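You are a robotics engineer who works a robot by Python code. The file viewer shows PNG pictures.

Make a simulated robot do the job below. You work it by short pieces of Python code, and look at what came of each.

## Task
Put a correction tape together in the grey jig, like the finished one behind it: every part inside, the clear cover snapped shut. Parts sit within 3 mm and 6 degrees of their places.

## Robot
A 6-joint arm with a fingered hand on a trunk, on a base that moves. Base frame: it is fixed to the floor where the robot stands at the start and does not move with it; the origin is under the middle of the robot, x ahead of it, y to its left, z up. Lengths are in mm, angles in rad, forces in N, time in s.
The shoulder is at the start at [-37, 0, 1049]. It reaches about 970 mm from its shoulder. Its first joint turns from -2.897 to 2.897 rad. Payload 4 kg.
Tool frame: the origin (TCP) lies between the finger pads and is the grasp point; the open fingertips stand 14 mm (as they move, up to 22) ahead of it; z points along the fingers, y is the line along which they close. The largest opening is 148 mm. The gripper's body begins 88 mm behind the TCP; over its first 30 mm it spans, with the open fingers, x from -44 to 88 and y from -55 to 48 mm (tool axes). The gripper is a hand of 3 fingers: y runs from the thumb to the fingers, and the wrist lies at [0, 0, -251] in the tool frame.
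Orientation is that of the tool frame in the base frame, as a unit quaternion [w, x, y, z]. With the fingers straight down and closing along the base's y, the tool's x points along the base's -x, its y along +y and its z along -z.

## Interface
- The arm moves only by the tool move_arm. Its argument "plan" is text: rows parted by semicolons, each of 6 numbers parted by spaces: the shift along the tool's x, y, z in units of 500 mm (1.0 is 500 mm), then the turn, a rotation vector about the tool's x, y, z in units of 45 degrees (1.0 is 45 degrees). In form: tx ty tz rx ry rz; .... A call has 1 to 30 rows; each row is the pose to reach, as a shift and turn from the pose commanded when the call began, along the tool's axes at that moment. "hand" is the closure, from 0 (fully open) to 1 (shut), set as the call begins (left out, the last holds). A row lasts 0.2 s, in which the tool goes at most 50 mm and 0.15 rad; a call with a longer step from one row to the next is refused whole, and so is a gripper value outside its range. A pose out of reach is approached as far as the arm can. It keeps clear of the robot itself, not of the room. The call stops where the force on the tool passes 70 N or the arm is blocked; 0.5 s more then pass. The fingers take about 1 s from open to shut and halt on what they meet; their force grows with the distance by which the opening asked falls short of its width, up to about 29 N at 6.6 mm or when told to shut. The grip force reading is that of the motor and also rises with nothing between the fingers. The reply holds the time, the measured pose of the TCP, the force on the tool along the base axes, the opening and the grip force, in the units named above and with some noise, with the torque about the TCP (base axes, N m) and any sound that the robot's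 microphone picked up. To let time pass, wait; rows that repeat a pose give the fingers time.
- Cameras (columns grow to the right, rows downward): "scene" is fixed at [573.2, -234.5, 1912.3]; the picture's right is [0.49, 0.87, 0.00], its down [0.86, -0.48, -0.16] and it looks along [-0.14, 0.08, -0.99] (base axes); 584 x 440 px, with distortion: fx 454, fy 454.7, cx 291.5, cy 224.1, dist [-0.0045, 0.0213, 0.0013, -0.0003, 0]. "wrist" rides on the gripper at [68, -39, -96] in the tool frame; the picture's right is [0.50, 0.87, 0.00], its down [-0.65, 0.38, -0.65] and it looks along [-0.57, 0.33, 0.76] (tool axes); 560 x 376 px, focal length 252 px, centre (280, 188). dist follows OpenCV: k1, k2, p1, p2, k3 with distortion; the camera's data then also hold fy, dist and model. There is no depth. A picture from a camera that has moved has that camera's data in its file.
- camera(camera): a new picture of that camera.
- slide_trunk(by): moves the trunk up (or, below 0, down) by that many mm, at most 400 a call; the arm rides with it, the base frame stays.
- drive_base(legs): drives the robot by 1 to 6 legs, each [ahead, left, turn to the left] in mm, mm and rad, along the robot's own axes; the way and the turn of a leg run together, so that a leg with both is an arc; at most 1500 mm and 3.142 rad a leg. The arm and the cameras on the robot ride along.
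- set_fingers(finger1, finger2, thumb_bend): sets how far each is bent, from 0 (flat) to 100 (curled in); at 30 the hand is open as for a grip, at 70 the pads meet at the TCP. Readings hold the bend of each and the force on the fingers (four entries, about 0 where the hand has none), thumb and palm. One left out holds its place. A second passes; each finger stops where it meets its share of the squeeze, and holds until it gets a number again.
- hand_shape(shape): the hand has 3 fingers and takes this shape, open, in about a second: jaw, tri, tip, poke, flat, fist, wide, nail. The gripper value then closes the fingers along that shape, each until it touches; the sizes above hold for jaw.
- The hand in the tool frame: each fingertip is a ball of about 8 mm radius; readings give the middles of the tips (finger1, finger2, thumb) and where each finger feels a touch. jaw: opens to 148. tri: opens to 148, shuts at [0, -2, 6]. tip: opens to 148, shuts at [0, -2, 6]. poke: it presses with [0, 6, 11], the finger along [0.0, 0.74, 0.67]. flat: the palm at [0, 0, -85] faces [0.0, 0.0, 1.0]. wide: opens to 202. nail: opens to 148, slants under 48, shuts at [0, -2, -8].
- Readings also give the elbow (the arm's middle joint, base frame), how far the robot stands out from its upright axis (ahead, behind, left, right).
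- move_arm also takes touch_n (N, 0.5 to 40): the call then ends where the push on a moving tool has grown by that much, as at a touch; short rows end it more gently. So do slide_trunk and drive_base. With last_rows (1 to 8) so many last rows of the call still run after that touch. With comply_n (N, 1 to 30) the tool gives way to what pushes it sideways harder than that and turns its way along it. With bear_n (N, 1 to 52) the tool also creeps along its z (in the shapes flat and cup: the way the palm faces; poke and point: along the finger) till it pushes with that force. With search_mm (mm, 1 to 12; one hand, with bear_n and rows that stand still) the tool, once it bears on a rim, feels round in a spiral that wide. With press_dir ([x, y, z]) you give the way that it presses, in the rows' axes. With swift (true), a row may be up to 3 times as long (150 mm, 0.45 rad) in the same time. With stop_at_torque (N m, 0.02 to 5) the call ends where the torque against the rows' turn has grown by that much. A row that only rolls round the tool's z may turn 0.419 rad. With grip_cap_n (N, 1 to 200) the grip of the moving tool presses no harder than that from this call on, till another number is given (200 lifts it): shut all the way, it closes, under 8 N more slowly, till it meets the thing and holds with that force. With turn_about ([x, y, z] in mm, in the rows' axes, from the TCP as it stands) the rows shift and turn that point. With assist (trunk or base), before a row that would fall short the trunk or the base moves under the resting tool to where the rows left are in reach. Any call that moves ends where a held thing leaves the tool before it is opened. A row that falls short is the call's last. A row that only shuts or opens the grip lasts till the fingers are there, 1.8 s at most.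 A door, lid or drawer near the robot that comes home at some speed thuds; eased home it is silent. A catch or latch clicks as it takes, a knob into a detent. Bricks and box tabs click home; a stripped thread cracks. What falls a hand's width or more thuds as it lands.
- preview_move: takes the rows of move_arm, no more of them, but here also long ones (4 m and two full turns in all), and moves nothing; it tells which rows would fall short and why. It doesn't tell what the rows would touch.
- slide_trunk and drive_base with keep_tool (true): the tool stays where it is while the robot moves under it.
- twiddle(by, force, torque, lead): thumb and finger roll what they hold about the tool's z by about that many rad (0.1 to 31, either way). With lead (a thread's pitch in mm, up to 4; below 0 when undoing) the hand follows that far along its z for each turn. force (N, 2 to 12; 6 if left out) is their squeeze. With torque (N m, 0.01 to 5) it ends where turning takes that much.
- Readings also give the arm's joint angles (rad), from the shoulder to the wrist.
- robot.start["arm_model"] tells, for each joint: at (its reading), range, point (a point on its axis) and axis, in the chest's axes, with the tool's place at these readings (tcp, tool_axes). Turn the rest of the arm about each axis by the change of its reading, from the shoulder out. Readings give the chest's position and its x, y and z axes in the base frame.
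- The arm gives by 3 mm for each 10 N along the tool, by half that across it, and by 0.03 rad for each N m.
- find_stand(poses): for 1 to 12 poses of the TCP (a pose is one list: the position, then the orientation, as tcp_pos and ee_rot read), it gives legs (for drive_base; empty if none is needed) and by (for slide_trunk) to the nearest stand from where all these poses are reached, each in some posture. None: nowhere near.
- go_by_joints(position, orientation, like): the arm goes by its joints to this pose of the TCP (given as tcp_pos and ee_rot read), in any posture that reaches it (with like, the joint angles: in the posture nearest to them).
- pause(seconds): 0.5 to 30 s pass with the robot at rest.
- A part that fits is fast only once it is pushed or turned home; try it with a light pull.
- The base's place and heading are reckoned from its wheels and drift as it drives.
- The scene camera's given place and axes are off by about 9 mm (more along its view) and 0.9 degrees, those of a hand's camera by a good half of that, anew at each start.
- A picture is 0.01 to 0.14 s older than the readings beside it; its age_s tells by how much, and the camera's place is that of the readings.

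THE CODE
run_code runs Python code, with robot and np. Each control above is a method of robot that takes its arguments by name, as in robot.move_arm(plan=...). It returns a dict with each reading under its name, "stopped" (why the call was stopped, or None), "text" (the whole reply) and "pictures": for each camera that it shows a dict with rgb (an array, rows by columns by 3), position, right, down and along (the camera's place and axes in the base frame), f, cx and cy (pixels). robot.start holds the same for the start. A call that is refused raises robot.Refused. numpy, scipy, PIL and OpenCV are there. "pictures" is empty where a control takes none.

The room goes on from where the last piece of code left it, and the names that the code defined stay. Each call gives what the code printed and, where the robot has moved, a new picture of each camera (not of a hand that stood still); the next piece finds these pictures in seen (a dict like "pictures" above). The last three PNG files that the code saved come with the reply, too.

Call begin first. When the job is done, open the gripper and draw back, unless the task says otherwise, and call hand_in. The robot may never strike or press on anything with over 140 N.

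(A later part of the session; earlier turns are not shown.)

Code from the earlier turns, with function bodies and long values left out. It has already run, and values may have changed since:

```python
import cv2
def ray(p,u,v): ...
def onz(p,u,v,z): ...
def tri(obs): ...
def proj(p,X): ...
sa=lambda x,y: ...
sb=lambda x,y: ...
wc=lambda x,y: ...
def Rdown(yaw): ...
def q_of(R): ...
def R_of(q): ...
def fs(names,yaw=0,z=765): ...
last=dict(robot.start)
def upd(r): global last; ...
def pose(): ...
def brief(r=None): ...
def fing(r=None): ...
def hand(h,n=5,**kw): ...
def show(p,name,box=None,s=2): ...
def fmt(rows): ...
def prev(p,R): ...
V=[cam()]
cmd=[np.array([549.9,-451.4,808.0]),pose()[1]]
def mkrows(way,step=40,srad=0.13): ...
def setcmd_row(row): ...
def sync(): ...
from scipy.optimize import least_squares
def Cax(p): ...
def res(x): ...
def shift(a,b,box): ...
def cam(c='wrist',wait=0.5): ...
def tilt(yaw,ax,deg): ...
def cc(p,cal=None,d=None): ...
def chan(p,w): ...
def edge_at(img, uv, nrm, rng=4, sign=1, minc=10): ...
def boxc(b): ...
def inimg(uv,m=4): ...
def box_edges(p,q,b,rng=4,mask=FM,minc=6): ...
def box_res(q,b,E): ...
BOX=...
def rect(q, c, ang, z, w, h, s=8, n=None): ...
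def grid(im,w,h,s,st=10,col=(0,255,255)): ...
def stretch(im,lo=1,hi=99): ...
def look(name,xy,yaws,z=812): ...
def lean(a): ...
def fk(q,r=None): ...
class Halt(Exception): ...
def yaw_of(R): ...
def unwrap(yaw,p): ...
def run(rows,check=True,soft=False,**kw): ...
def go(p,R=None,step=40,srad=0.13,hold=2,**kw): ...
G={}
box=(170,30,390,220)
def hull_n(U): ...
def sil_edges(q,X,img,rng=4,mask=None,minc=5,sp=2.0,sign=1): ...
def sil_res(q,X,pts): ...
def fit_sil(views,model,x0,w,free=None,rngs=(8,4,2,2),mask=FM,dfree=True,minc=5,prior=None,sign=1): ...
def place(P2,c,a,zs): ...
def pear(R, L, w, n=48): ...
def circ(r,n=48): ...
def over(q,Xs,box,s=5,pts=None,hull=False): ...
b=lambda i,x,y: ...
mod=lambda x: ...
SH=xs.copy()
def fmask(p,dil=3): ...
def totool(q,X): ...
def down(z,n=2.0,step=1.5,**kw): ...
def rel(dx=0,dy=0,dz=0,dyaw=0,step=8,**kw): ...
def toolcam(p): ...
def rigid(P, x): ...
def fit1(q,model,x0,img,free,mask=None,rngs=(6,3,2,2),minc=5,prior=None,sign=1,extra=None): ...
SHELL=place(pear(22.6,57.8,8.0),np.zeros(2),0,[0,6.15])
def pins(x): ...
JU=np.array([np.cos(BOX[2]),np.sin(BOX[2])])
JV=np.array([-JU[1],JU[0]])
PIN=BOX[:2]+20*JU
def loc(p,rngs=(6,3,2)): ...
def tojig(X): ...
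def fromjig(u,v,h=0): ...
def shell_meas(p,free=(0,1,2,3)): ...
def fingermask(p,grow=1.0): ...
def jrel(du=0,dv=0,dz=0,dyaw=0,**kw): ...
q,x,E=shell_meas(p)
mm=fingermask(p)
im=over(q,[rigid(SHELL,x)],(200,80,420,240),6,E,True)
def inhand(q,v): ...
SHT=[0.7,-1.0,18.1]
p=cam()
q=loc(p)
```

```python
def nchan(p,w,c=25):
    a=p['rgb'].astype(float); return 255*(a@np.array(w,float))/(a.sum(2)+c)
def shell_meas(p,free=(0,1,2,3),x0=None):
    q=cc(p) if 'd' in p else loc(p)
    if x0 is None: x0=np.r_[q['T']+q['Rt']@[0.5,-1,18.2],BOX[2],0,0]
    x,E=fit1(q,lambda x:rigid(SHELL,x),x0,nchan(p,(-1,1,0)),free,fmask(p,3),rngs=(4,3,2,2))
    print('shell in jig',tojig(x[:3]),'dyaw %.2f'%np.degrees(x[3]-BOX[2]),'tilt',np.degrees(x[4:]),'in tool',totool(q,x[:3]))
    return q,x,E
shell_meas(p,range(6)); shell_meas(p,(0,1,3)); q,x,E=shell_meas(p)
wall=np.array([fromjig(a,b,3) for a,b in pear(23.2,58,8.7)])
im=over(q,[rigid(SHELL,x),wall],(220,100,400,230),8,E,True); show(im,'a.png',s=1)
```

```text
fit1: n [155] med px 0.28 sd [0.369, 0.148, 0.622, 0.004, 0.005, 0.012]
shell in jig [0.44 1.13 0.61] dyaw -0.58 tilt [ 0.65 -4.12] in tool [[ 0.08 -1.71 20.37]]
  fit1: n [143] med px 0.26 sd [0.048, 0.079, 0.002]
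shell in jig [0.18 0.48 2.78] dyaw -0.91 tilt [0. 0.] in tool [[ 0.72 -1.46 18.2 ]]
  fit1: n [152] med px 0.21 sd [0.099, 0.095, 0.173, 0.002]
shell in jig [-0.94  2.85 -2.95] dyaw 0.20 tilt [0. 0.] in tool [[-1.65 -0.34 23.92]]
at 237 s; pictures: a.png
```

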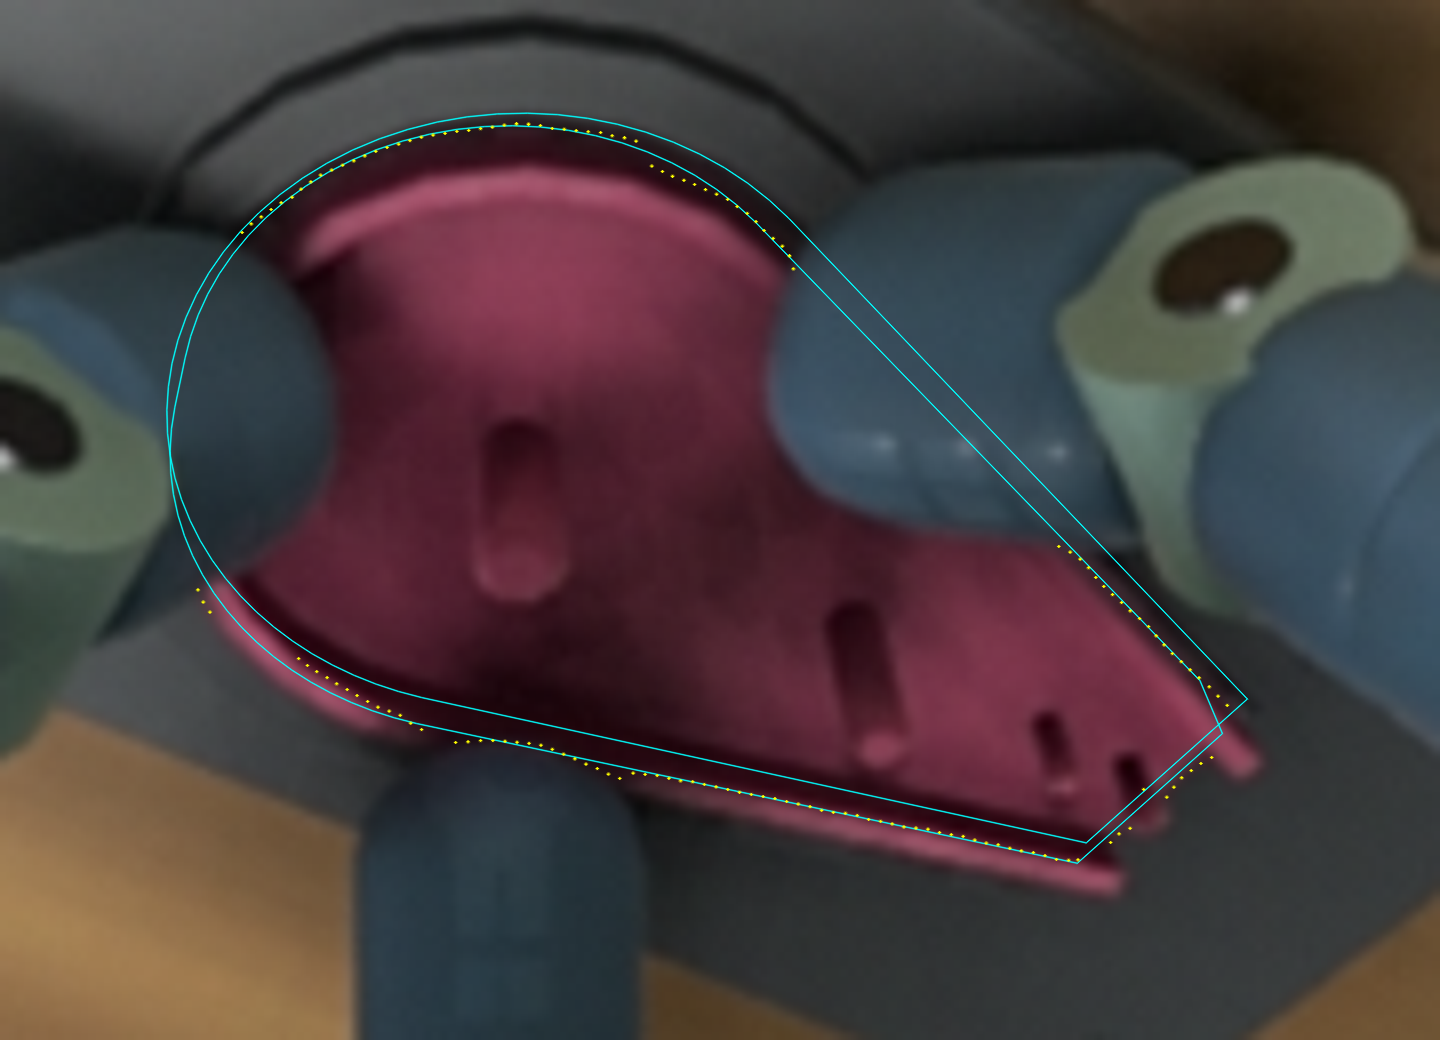

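```python
RIM=np.c_[pear(22.5,57.8,7.9),np.full(50,6.15)]
def rim_meas(p,free=(0,1,3),x0=None,rngs=(3,2,1.5)):
    q=cc(p) if 'd' in p else loc(p)
    if x0 is None: x0=np.r_[q['T']+q['Rt']@SHT,BOX[2],0,0]
    x,E=fit1(q,lambda x:rigid(RIM,x),x0,chan(p,(-1,0,0)),free,fmask(p,3),rngs=rngs)
    print('shell in jig',tojig(x[:3]),'dyaw %.2f'%np.degrees(x[3]-BOX[2]),'tilt',np.degrees(x[4:]),'in tool',totool(q,x[:3]))
    return q,x,E
rim_meas(p,(0,1,2,3)); rim_meas(p,range(6)); q,x,E=rim_meas(p)
im=over(q,[rigid(RIM,x),wall],(220,100,400,230),8,E,True); show(im,'a.png',s=1)
```

```text
fit1: n [146] med px 0.10 sd [0.075, 0.072, 0.114, 0.001]
shell in jig [ 0.05 -0.24  3.32] dyaw -0.31 tilt [0. 0.] in tool [[ 1.44 -1.32 17.65]]
  fit1: n [146] med px 0.07 sd [0.331, 0.111, 0.45, 0.003, 0.004, 0.009]
shell in jig [-0.58  0.82  1.69] dyaw 0.40 tilt [-0.63  1.58] in tool [[ 0.38 -0.7  19.28]]
  fit1: n [146] med px 0.20 sd [0.038, 0.071, 0.002]
shell in jig [-0.11 -0.02  2.88] dyaw -0.35 tilt [0. 0.] in tool [[ 1.22 -1.16 18.1 ]]
at 237 s; pictures: a.png
```

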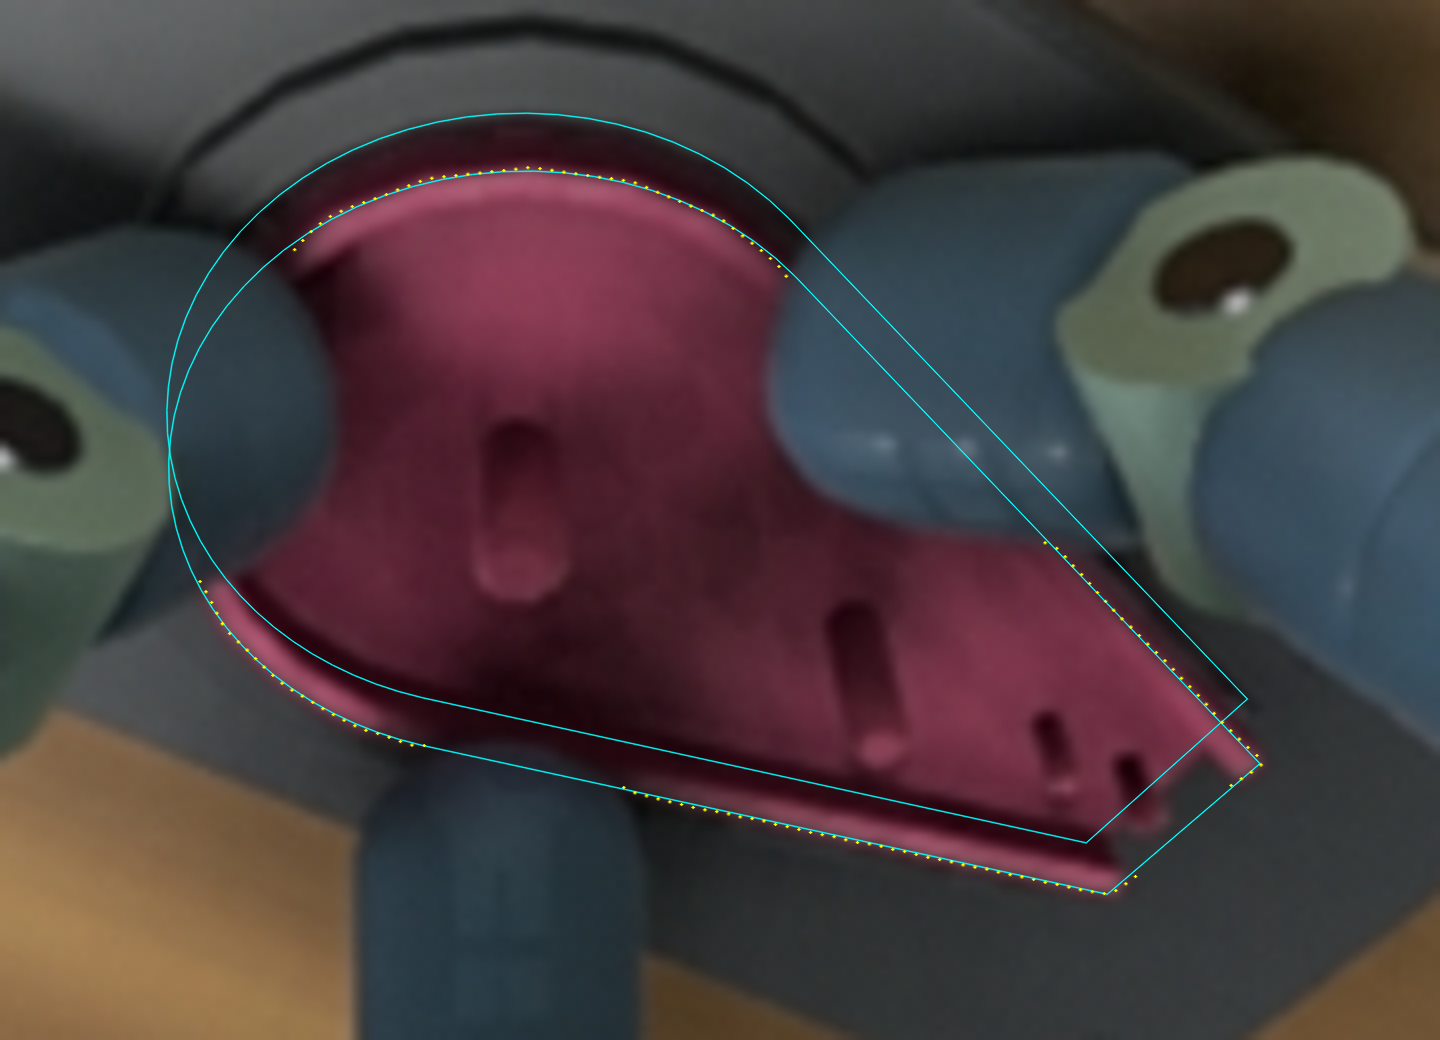

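```python
jrel(0.1,-0.4,0)
r=down(786,4.0,0.5); p=cam(); q=loc(p); print(inhand(q,SHT)); fing(); print(last['mean force'])
rim_meas(p,(0,1,2,3)); q,x,E=rim_meas(p)
im=over(q,[rigid(RIM,x)],(220,100,400,230),7,E,True); show(im,'a.png',s=1)
```

```text
down: [334.0, -384.7, 791.2] [-0.2, -0.4, 0.7] stopped in row 5: the force on the tool changed by as much as was asked; the commanded pose now lies on the row's line, as far along as the tool got
  loc d [ 0.46  0.28 -0.12] [ 0.01 -0.    0.1 ] n [33, 38, 44, 12] med 0.05 sd [0.09 0.1  0.12]
[-0.19  0.35  2.8 ]
tip w 37.4 bend [61.0, 61.0, 61.0] tips [[23.6, 12.0, 4.7], [-21.5, 10.6, 5.5], [0.3, -23.4, 3.8]] ff [5.3, 4.7, 0.0, 0.0, 3.6, 0.0] [('touch', [[20.3, 14.9, 13.3], [-17.8, 14.3, 14.6], [1.0, -22.7, 13.2]])]
[-0.21, 0.15, 0.59]
  fit1: n [145] med px 0.09 sd [0.075, 0.069, 0.114, 0.001]
shell in jig [ 0.02 -0.23  3.09] dyaw -0.40 tilt [0. 0.] in tool [[ 1.28 -1.2  17.8 ]]
  fit1: n [145] med px 0.14 sd [0.035, 0.065, 0.001]
shell in jig [-0.07 -0.07  2.8 ] dyaw -0.41 tilt [0. 0.] in tool [[ 1.12 -1.11 18.1 ]]
at 239 s; pictures: scene, wrist, a.png
```

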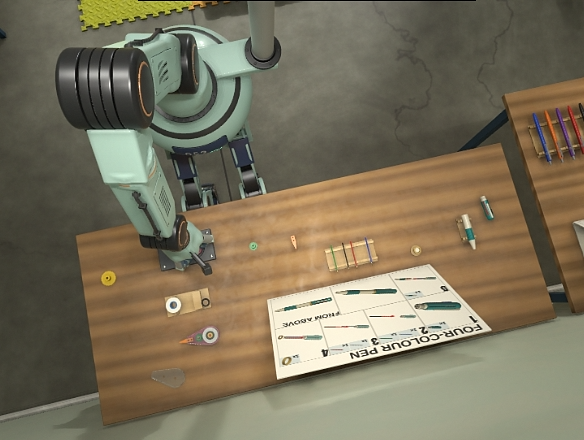

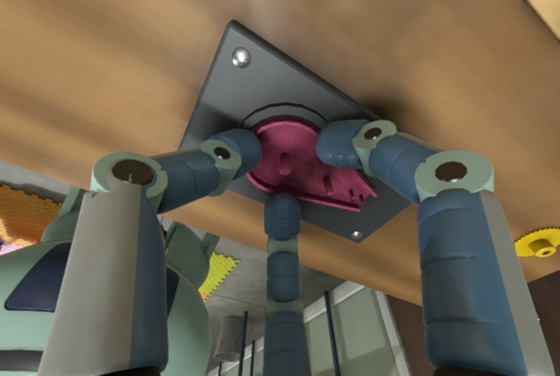

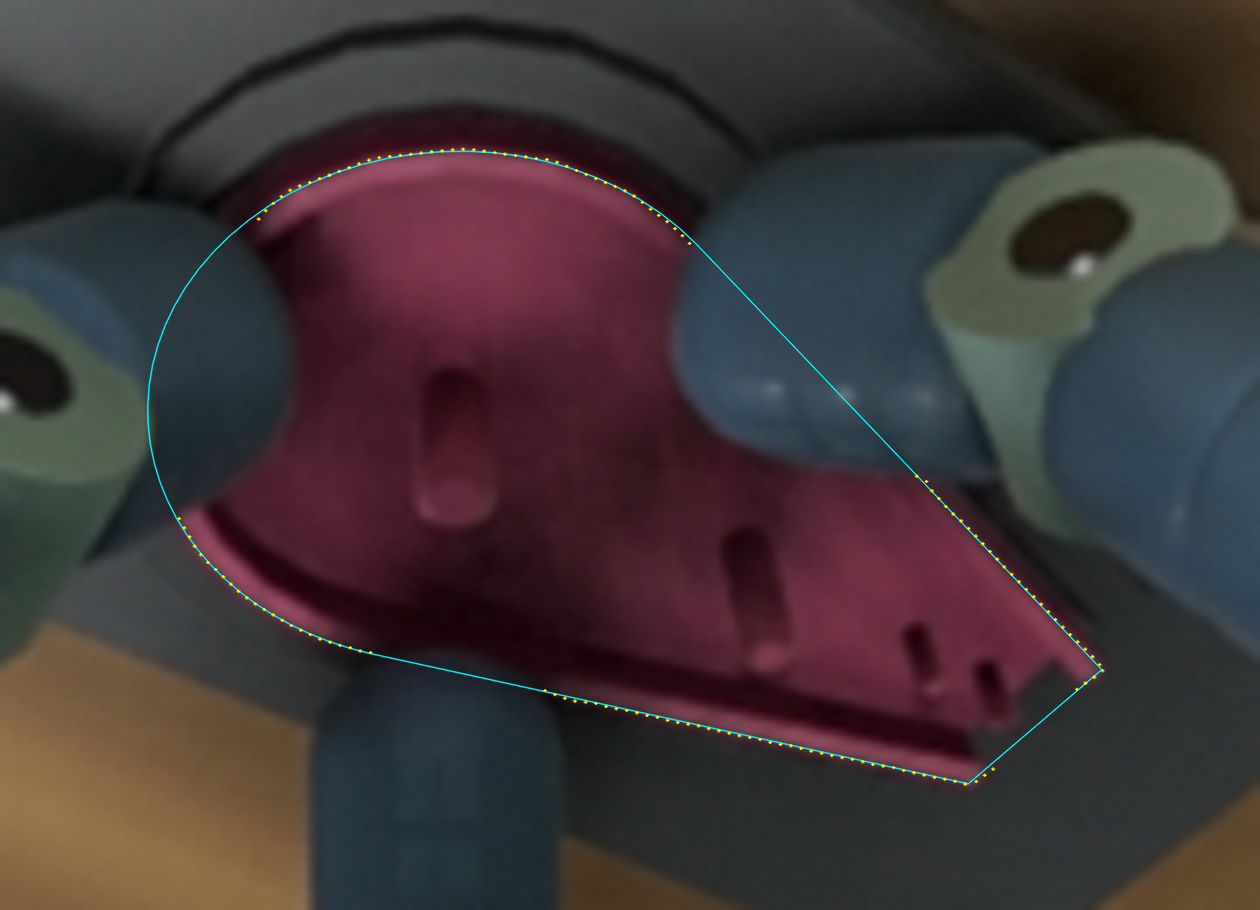

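```python
def ft(n=6):
    F=[];T=[]
    for i in range(n):
        r=upd(robot.pause(seconds=0.5)); F.append(r['mean force']); T.append(r['torque'])
    return np.mean(F,0),np.mean(T,0)
rel(dz=1.5); F0,T0=ft(8); print(F0,T0.round(3).tolist())
rel(dz=-3.3,step=0.6); F1,T1=ft(8); print(F1,T1.round(3).tolist()); fing()
F=F1-F0;T=(T1-T0)*1000
# T = r x F, r=(x,y,-18)
rx=(-T[1]-18*F[0])/F[2]; ry=(T[0]-18*F[1])/F[2]; print('contact in jig',np.array([rx,ry])@JU,np.array([rx,ry])@JV)
p=cam(); q=loc(p); print(inhand(q,SHT)); rim_meas(p,range(6)); q,x,E=rim_meas(p)
im=over(q,[rigid(RIM,x)],(220,100,400,230),7,E,True); show(im,'a.png',s=1)
```

```text
[ 0.11 -0.13 -0.03] [-0.011, -0.004, 0.02]
[-0.14  0.2   5.56] [0.014, -0.026, 0.004]
tip w 37.5 bend [61.0, 61.0, 61.0] tips [[23.6, 12.0, 4.7], [-21.5, 10.6, 5.5], [0.3, -23.4, 3.8]] ff [6.0, 5.1, 0.0, 0.0, 5.8, 0.1] [('touch', [[19.8, 13.4, 13.4], [-19.4, 13.8, 14.2], [0.8, -23.0, 12.2]])]
contact in jig 4.64909033290106 -3.612979002173147
  loc d [0.17 0.53 0.1 ] [ 0.01 -0.    0.1 ] n [33, 38, 50, 12] med 0.04 sd [0.09 0.1  0.12]
[-0.03  0.17  2.54]
  fit1: n [146] med px 0.06 sd [0.297, 0.098, 0.397, 0.003, 0.003, 0.008]
shell in jig [-0.45  0.64  1.45] dyaw 0.15 tilt [-0.46  1.27] in tool [[ 0.22 -0.58 19.19]]
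  fit1: n [146] med px 0.11 sd [0.034, 0.062, 0.001]
shell in jig [-0.02 -0.1   2.54] dyaw -0.42 tilt [0. 0.] in tool [[ 0.97 -1.   18.1 ]]
at 250 s; pictures: scene, wrist, a.png
```

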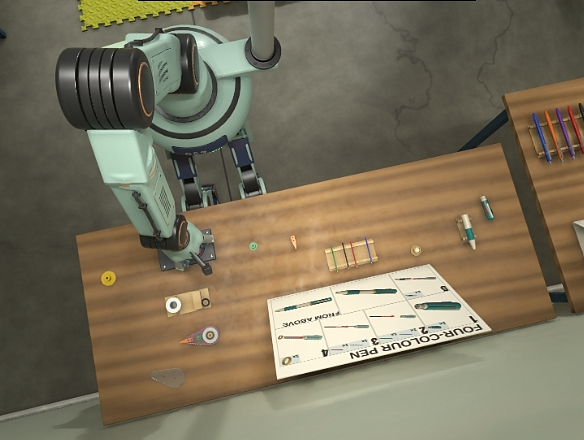

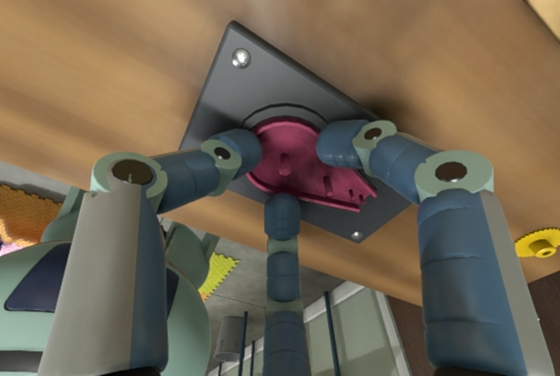

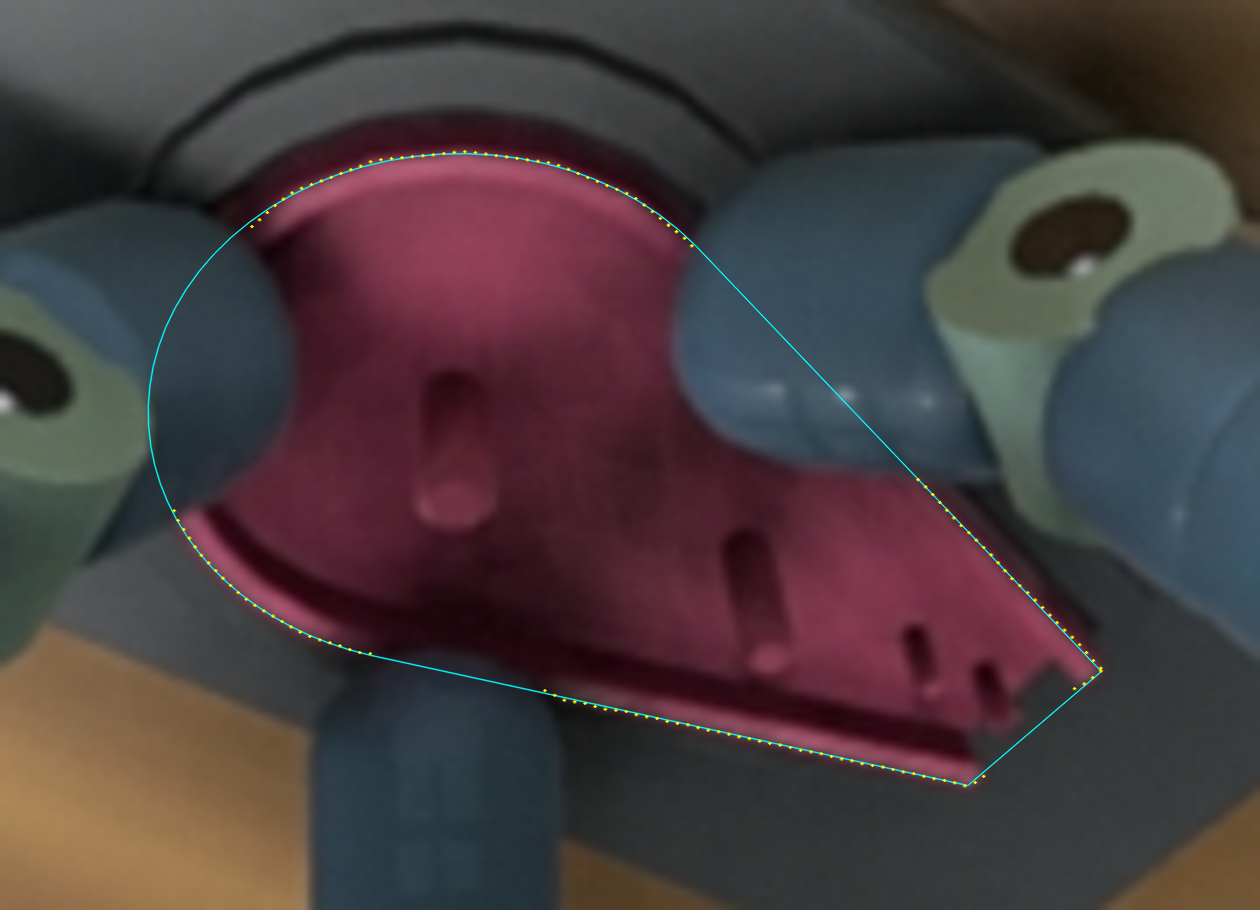

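```python
rel(dz=1.2,step=1); hand(0.55,6); rel(dz=15,step=5); hand(0,6)
G['shell']=[]
for y in(-107,-20,70):
    go([328,-403,825],y); p=cam(); loc(p); G['shell'].append(p)
Q=[cc(p) for p in G['shell']]
modr=lambda x:place(pear(*x[3:6]),x,x[2],x[6:7])
xr,_,E=fit_sil(G['shell'],modr,[*PIN,BOX[2],22.5,57.8,7.9,777.5],(-1,0,0),rngs=(3,2,1.5)); print(tojig(np.r_[xr[:2],xr[6]]),np.degrees(xr[2]-BOX[2]),xr)
xr0,_,E=fit_sil(G['pink'],modr,np.r_[SH[:6],767],(-1,1,0),rngs=(2,1.5)); print(xr0)
T=[grid(rect(q,BOX[:2],BOX[2],xr[6],100,64,7),100,64,7) for q in Q]
show(np.vstack([np.hstack(T[:2]),np.hstack([T[2],T[2]*0])]),'a.png',s=1)
```

```text
loc d [ 0.99 -0.35  0.58] [0.17 0.01 0.  ] n [61, 40, 66, 34] med 0.07 sd [0.14 0.23 0.11]
  loc d [ 0.61  0.1  -0.11] [-0.02  0.01  0.07] n [61, 25, 66, 30] med 0.04 sd [0.13 0.14 0.11]
  loc d [ 0.7   0.   -0.32] [-0.01  0.02  0.09] n [61, 43, 73, 34] med 0.06 sd [0.14 0.15 0.1 ]
  fit: n [158, 157, 160] med px 0.10
[-0.21  0.07  8.25] -0.24313001182343996 [ 335.48 -384.64    1.27   22.69   58.13    7.99  778.35]
  fit: n [146, 124, 106, 155] med px 0.10
[493.52 167.03  -2.64  23.    58.12   8.33 765.79]
at 265 s; pictures: scene, wrist, a.png
```

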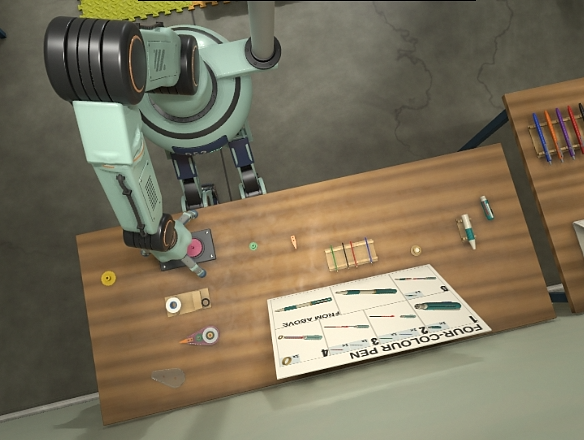

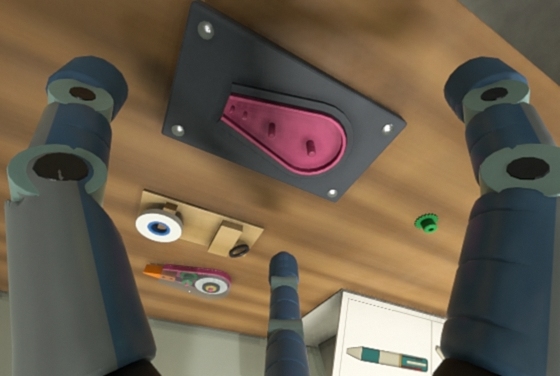

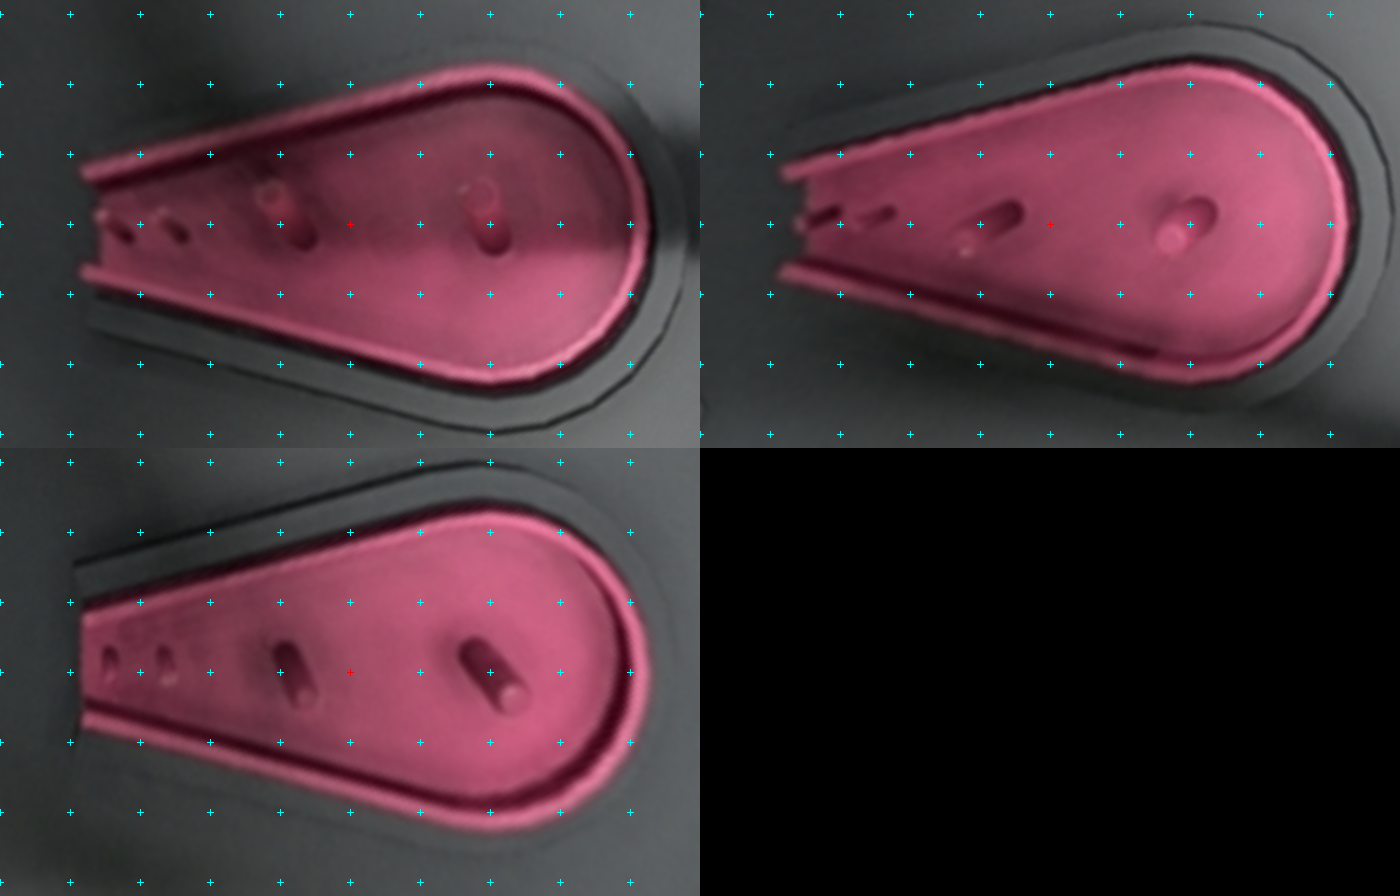

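```python
go([300,-520,830],110); go([290,-520,800],120); pl=cam(); show(pl,'a.png',(170,120,400,290),6)
go([290,-520,830],110)
go([298,-611,830],100); look('yellow',(298,-611),(100,10,-80),z=815)
box=(200,60,360,200)
show(np.hstack([p['rgb'][box[1]:box[3],box[0]:box[2]] for p in G['yellow']]),'b.png',s=3.3)
```

```text
Traceback (most recent call last):
  File "code42", line 2, in <module>
    go([300,-520,830],110); go([290,-520,800],120); pl=cam(); show(pl,'a.png',(170,120,400,290),6)
                            ~~^^^^^^^^^^^^^^^^^^^^
  File "code26", line 36, in go
    r=run((rows+[rows[-1]]*hold)[:30],**kw)
  File "code26", line 11, in run
    if not t.startswith('every'): raise Halt('preview: '+t)
                                  ^^^^^^^^^^^^^^^^^^^^^^^^^
Halt: preview: would fall short: row 2, 3, 4 (row 2: joint 6 at its end (1 is at the shoulder); short by 16.0 mm and 0.087 rad; the last pose is in reach with the trunk moved by 50.0 mm; with assist the robot looks for a place from which the rows are in reach)
fingertips at the last pose, as now bent (base frame): [[208.0, -520.0, 794.0], [331.0, -449.0, 793.0], [332.0, -591.0, 793.0]]
at 267 s; pictures: scene, wrist
```

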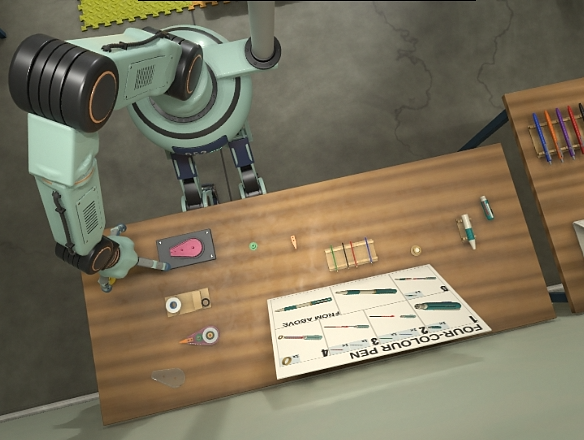

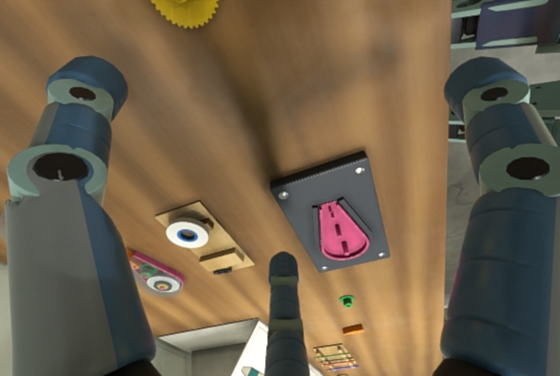

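```python
go([300,-505,797],108,step=15); pl=cam(); show(pl,'a.png',(270,170,400,270),10)
go([300,-505,830],100)
go([298,-611,830],90); look('yellow',(298,-611),(90,0,-90),z=815)
box=(200,60,360,200)
show(np.hstack([p['rgb'][box[1]:box[3],box[0]:box[2]] for p in G['yellow']]),'b.png',s=3.3)
```

```text
t 279.2 pos [297.8, -612.2, 814.0] yaw -89.8 z [-0.002, -0.0, -1.0] F [-0.7, -0.7, -0.6] w 146.7 gf 0.0 stop None snd []
at 279 s; pictures: scene, wrist, a.png, b.png
```

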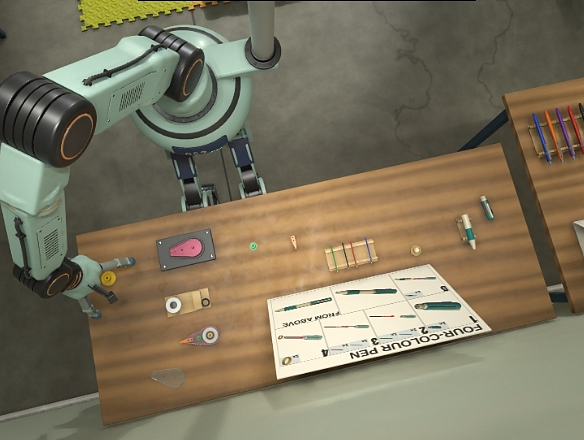

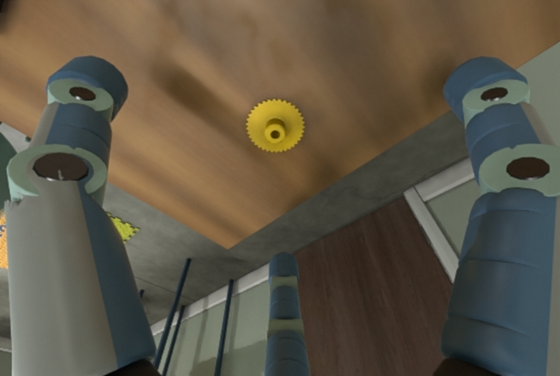

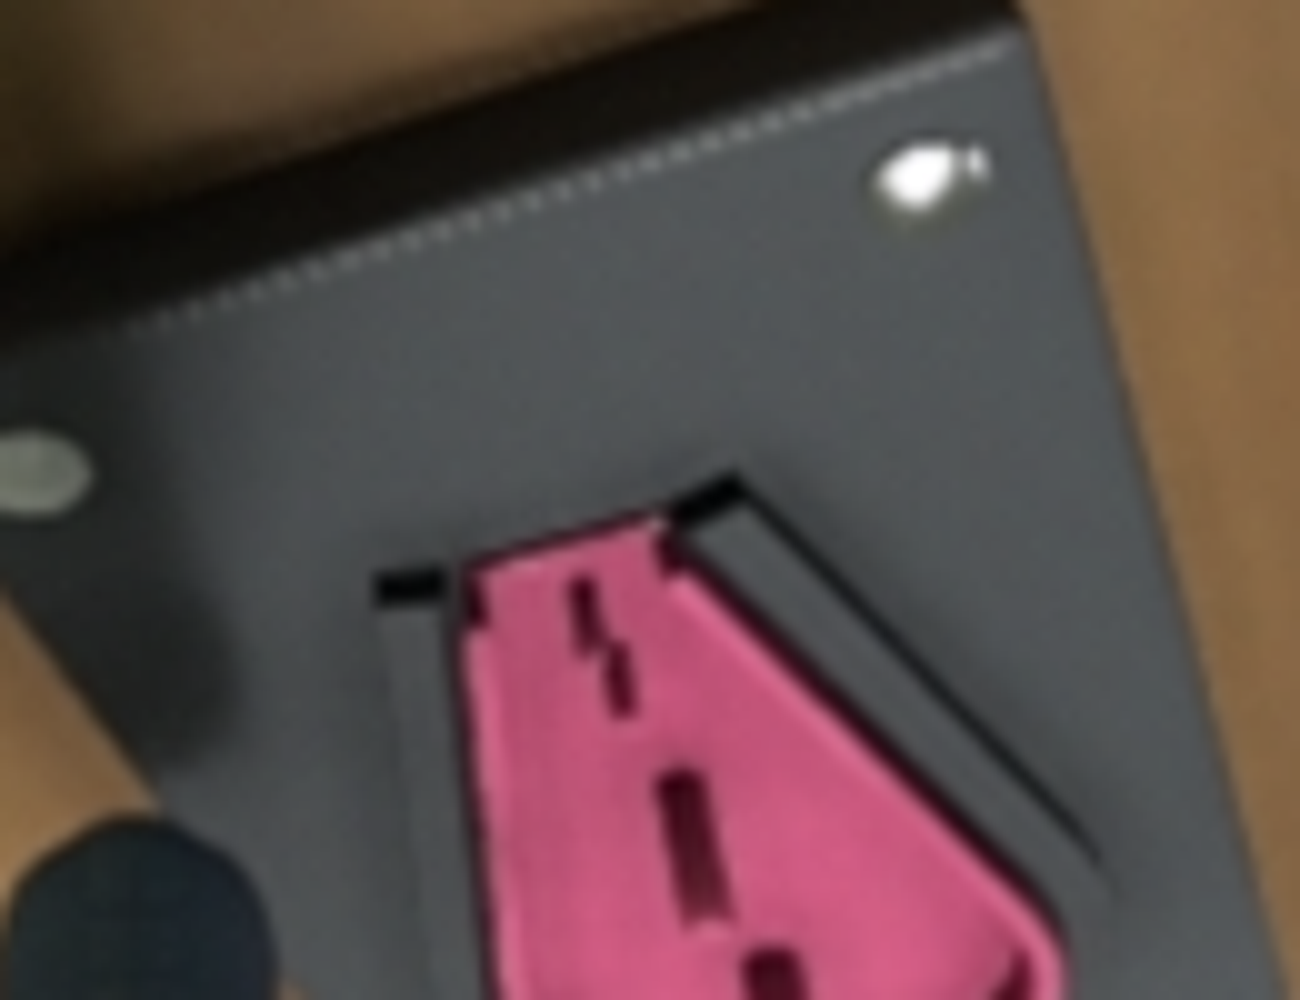

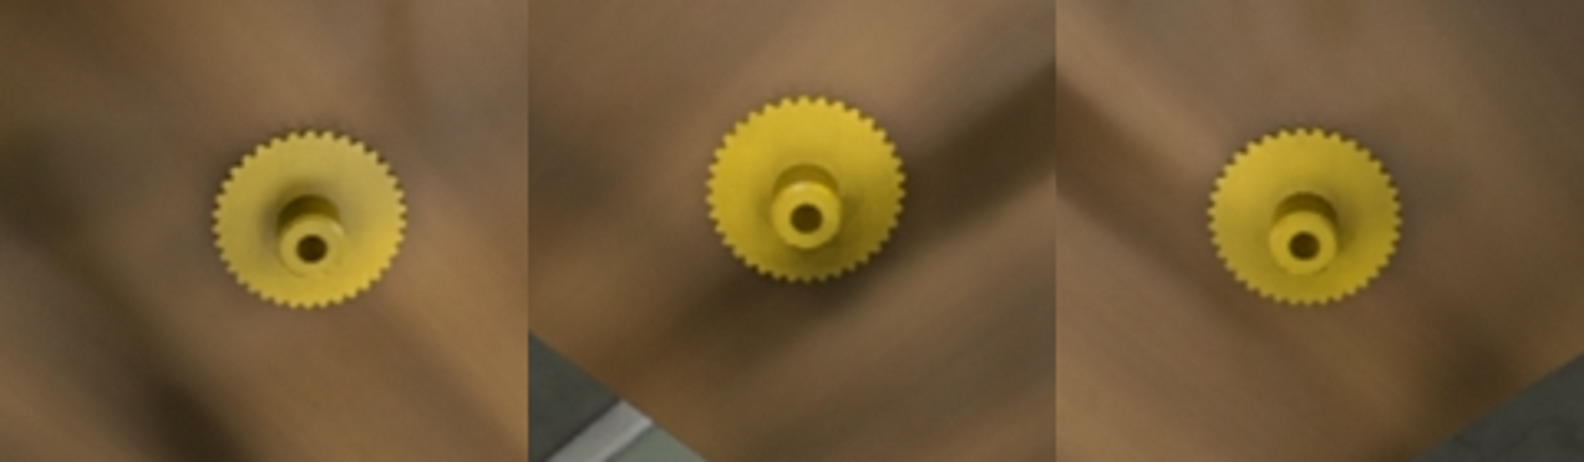

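```python
def mc(x): return np.c_[circ(x[3])+x[:2],np.full(48,x[2])]
lum=(0.4,0.45,0.15)
def fitc(views,x0,w=lum,sign=1,rngs=(3,2,1.5),free=None,minc=3,**kw):
    x,Q,E=fit_sil(views,mc,x0,w,free=free,rngs=rngs,sign=sign,minc=minc,mask=None,**kw); print('   circle',x); return x,Q,E
def fixd(views,Q):
    for v,q in zip(views,Q): v['d']=np.r_[q['T']-cc(v,None,np.zeros(6))['T'],0,0,0]
# yellow
Y=G['yellow']; Q=[cc(p) for p in Y]
b=lambda i,x,y:(Q[i],200+(x-528*i)/3.3-.5,60+y/3.3-.5)
h,e=tri([b(0,311,248),b(1,806,217),b(2,1304,245)]); print(h,e)
yh,Q,E=fitc(Y,[*h,2.8]); fixd(Y,Q)
yd,Q,E=fitc(Y,[*yh[:2],762.5,18],(-.5,-.5,1),rngs=(4,2,2))
T=[grid(rect(q,yh[:2],0,yh[2],44,44,10),44,44,10,5) for q in Q]
Gn=G['green']; Q=[cc(p) for p in Gn]
b=lambda i,x,y:(Q[i],190+(x-540*i)/3-.5,60+y/3-.5)
h,e=tri([b(0,309,229),b(1,836,198),b(2,1337,211)]); print(h,e)
gh,Q,E=fitc(Gn,[*h,2.2],(0,1,0),rngs=(2,1.5)); fixd(Gn,Q)
gd,Q,E=fitc(Gn,[*gh[:2],762.5,10],(1,-1,0),rngs=(3,2,2))
T2=[grid(rect(q,gh[:2],0,gh[2],44,44,10),44,44,10,5) for q in Q]
show(np.vstack([np.hstack(T),np.hstack(T2)]),'a.png',s=1)
# finished one
Fv=V[1:4]; Q=[cc(p) for p in Fv]
b=lambda i,x,y:(Q[i],170+x/5-.5,50+y/5-.5)
fb,e=tri([b(0,524,459),b(1,601,439),b(2,540,480)]); print('big pin',fb,e)
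fs_,e=tri([b(0,418,623),b(1,356,372),b(2,688,617)]); print('small pin',fs_,e)
f1,e=tri([b(0,360,697),b(1,194,314),b(2,769,681)]); print('tip hole1',f1,e,np.linalg.norm((f1-fb)[:2]))
f2,e=tri([b(0,337,734),b(1,118,291),b(2,800,712)]); print('tip hole2',f2,e,np.linalg.norm((f2-fb)[:2]))
sp,Q,E=fitc(Fv,[*fb[:2],771,17.5],sign=-1,rngs=(6,3,2)); fixd(Fv,Q)
rg,Q,E=fitc(Fv,[*fb[:2],773,9.5],sign=1,rngs=(4,3,2))
hb,Q,E=fitc(Fv,[*fb[:2],773,6],(1,0,-1),sign=-1,rngs=(3,2))
fa=np.arctan2(*(fb-f2)[1::-1]); print(np.degrees(fa))
T=[grid(rect(q,fb[:2]-25*np.array([np.cos(fa),np.sin(fa)]),fa,771,110,54,7),110,54,7,5) for q in Q]
show(np.vstack(T),'b.png',s=1.2)
```

```text
[ 295.35 -606.8   769.43] [0.3, 0.5, 0.4]
  fit: n [14, 15, 14] med px 0.04
   circle [ 295.38 -606.77  769.99    2.85]
  fit: n [86, 90, 87] med px 0.09
   circle [ 295.38 -606.77  760.76   18.39]
[ 405.99 -251.21  770.03] [0.8, 0.7, 0.6]
  fit: n [11, 11, 11] med px 0.03
   circle [ 406.28 -251.06  770.27    2.15]
  fit: n [48, 50, 49] med px 0.22
   circle [ 406.23 -251.09  760.84   10.17]
big pin [ 545.49 -449.64  772.92] [0.4, 0.7, 0.3]
small pin [ 537.33 -476.53  773.22] [0.4, 0.7, 0.4]
tip hole1 [ 531.96 -493.77  770.43] [0.6, 0.8, 0.3] 46.15588161758169
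tip hole2 [ 529.54 -501.26  770.53] [0.4, 0.7, 0.5] 54.021626850952664
  fit: n [93, 97, 92] med px 0.07
   circle [ 545.14 -449.74  767.61   18.91]
  fit: n [55, 57, 54] med px 0.30
   circle [ 545.16 -449.72  769.53   11.05]
  fit: n [32, 34, 32] med px 0.10
   circle [ 545.   -449.63  770.22    6.47]
72.83109535277376
at 279 s; pictures: a.png, b.png
```

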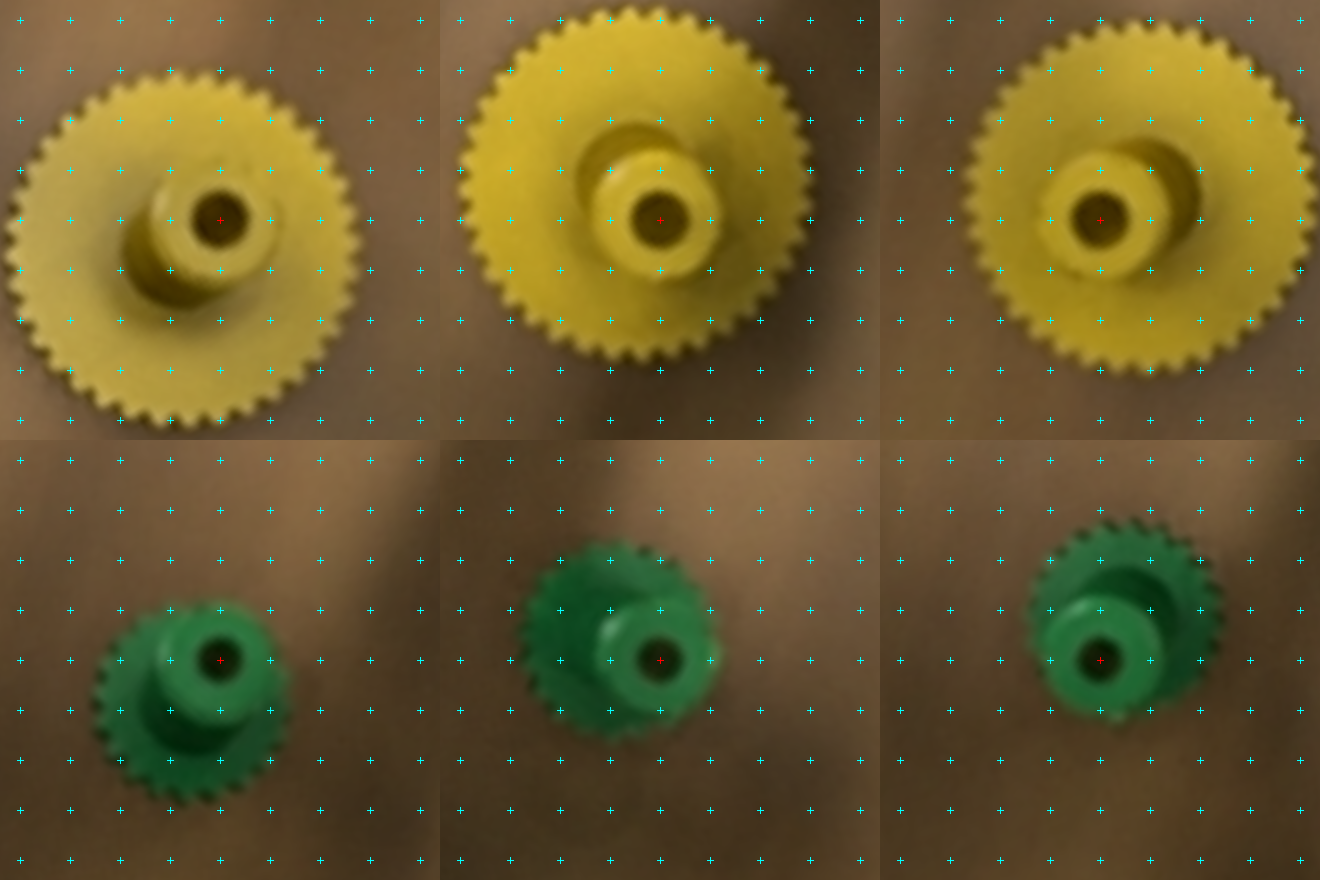

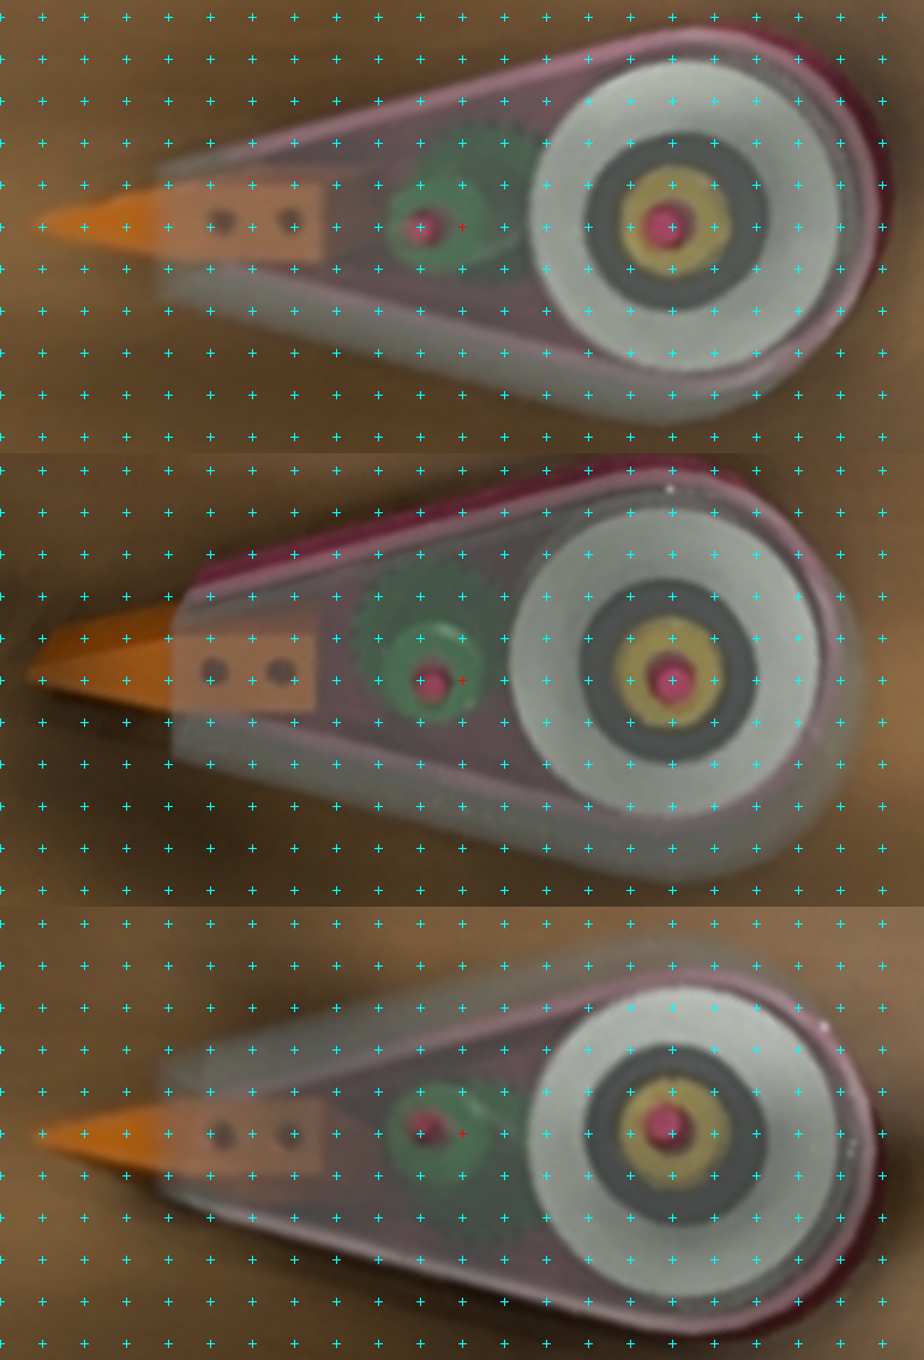

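```python
ZT=759.9; Z0=771.4
go([295.4,-606.8,815],-30)
upd(robot.hand_shape(shape='tip')); hand(0.82,6); fing()
go([295.4,-606.8,786],-30,step=8); p=cam(); q=cc(p)
x,E=fit1(q,mc,[295.4,-606.8,770.05,2.85],chan(p,lum),[0,1],rngs=(4,2,1.5)); print(x,totool(q,x[:3]),q['T']-cmd[0])
show(over(q,[mc(x)],(220,90,360,230),7,E),'a.png',s=1)
```

```text
tip w 25.0 bend [63.0, 63.0, 63.0] tips [[17.8, 10.4, 6.4], [-17.7, 11.4, 6.7], [-0.7, -21.1, 6.5]] ff [0.1, 0.1, 0.0, 0.1, 0.0, 0.1] []
  fit1: n [21] med px 0.10 sd [0.076, 0.085]
[ 294.66 -606.26  770.05    2.85] [[ 0.43 -0.94 14.39]] [-0.16 -0.29 -1.56]
at 288 s; pictures: scene, wrist, a.png
```

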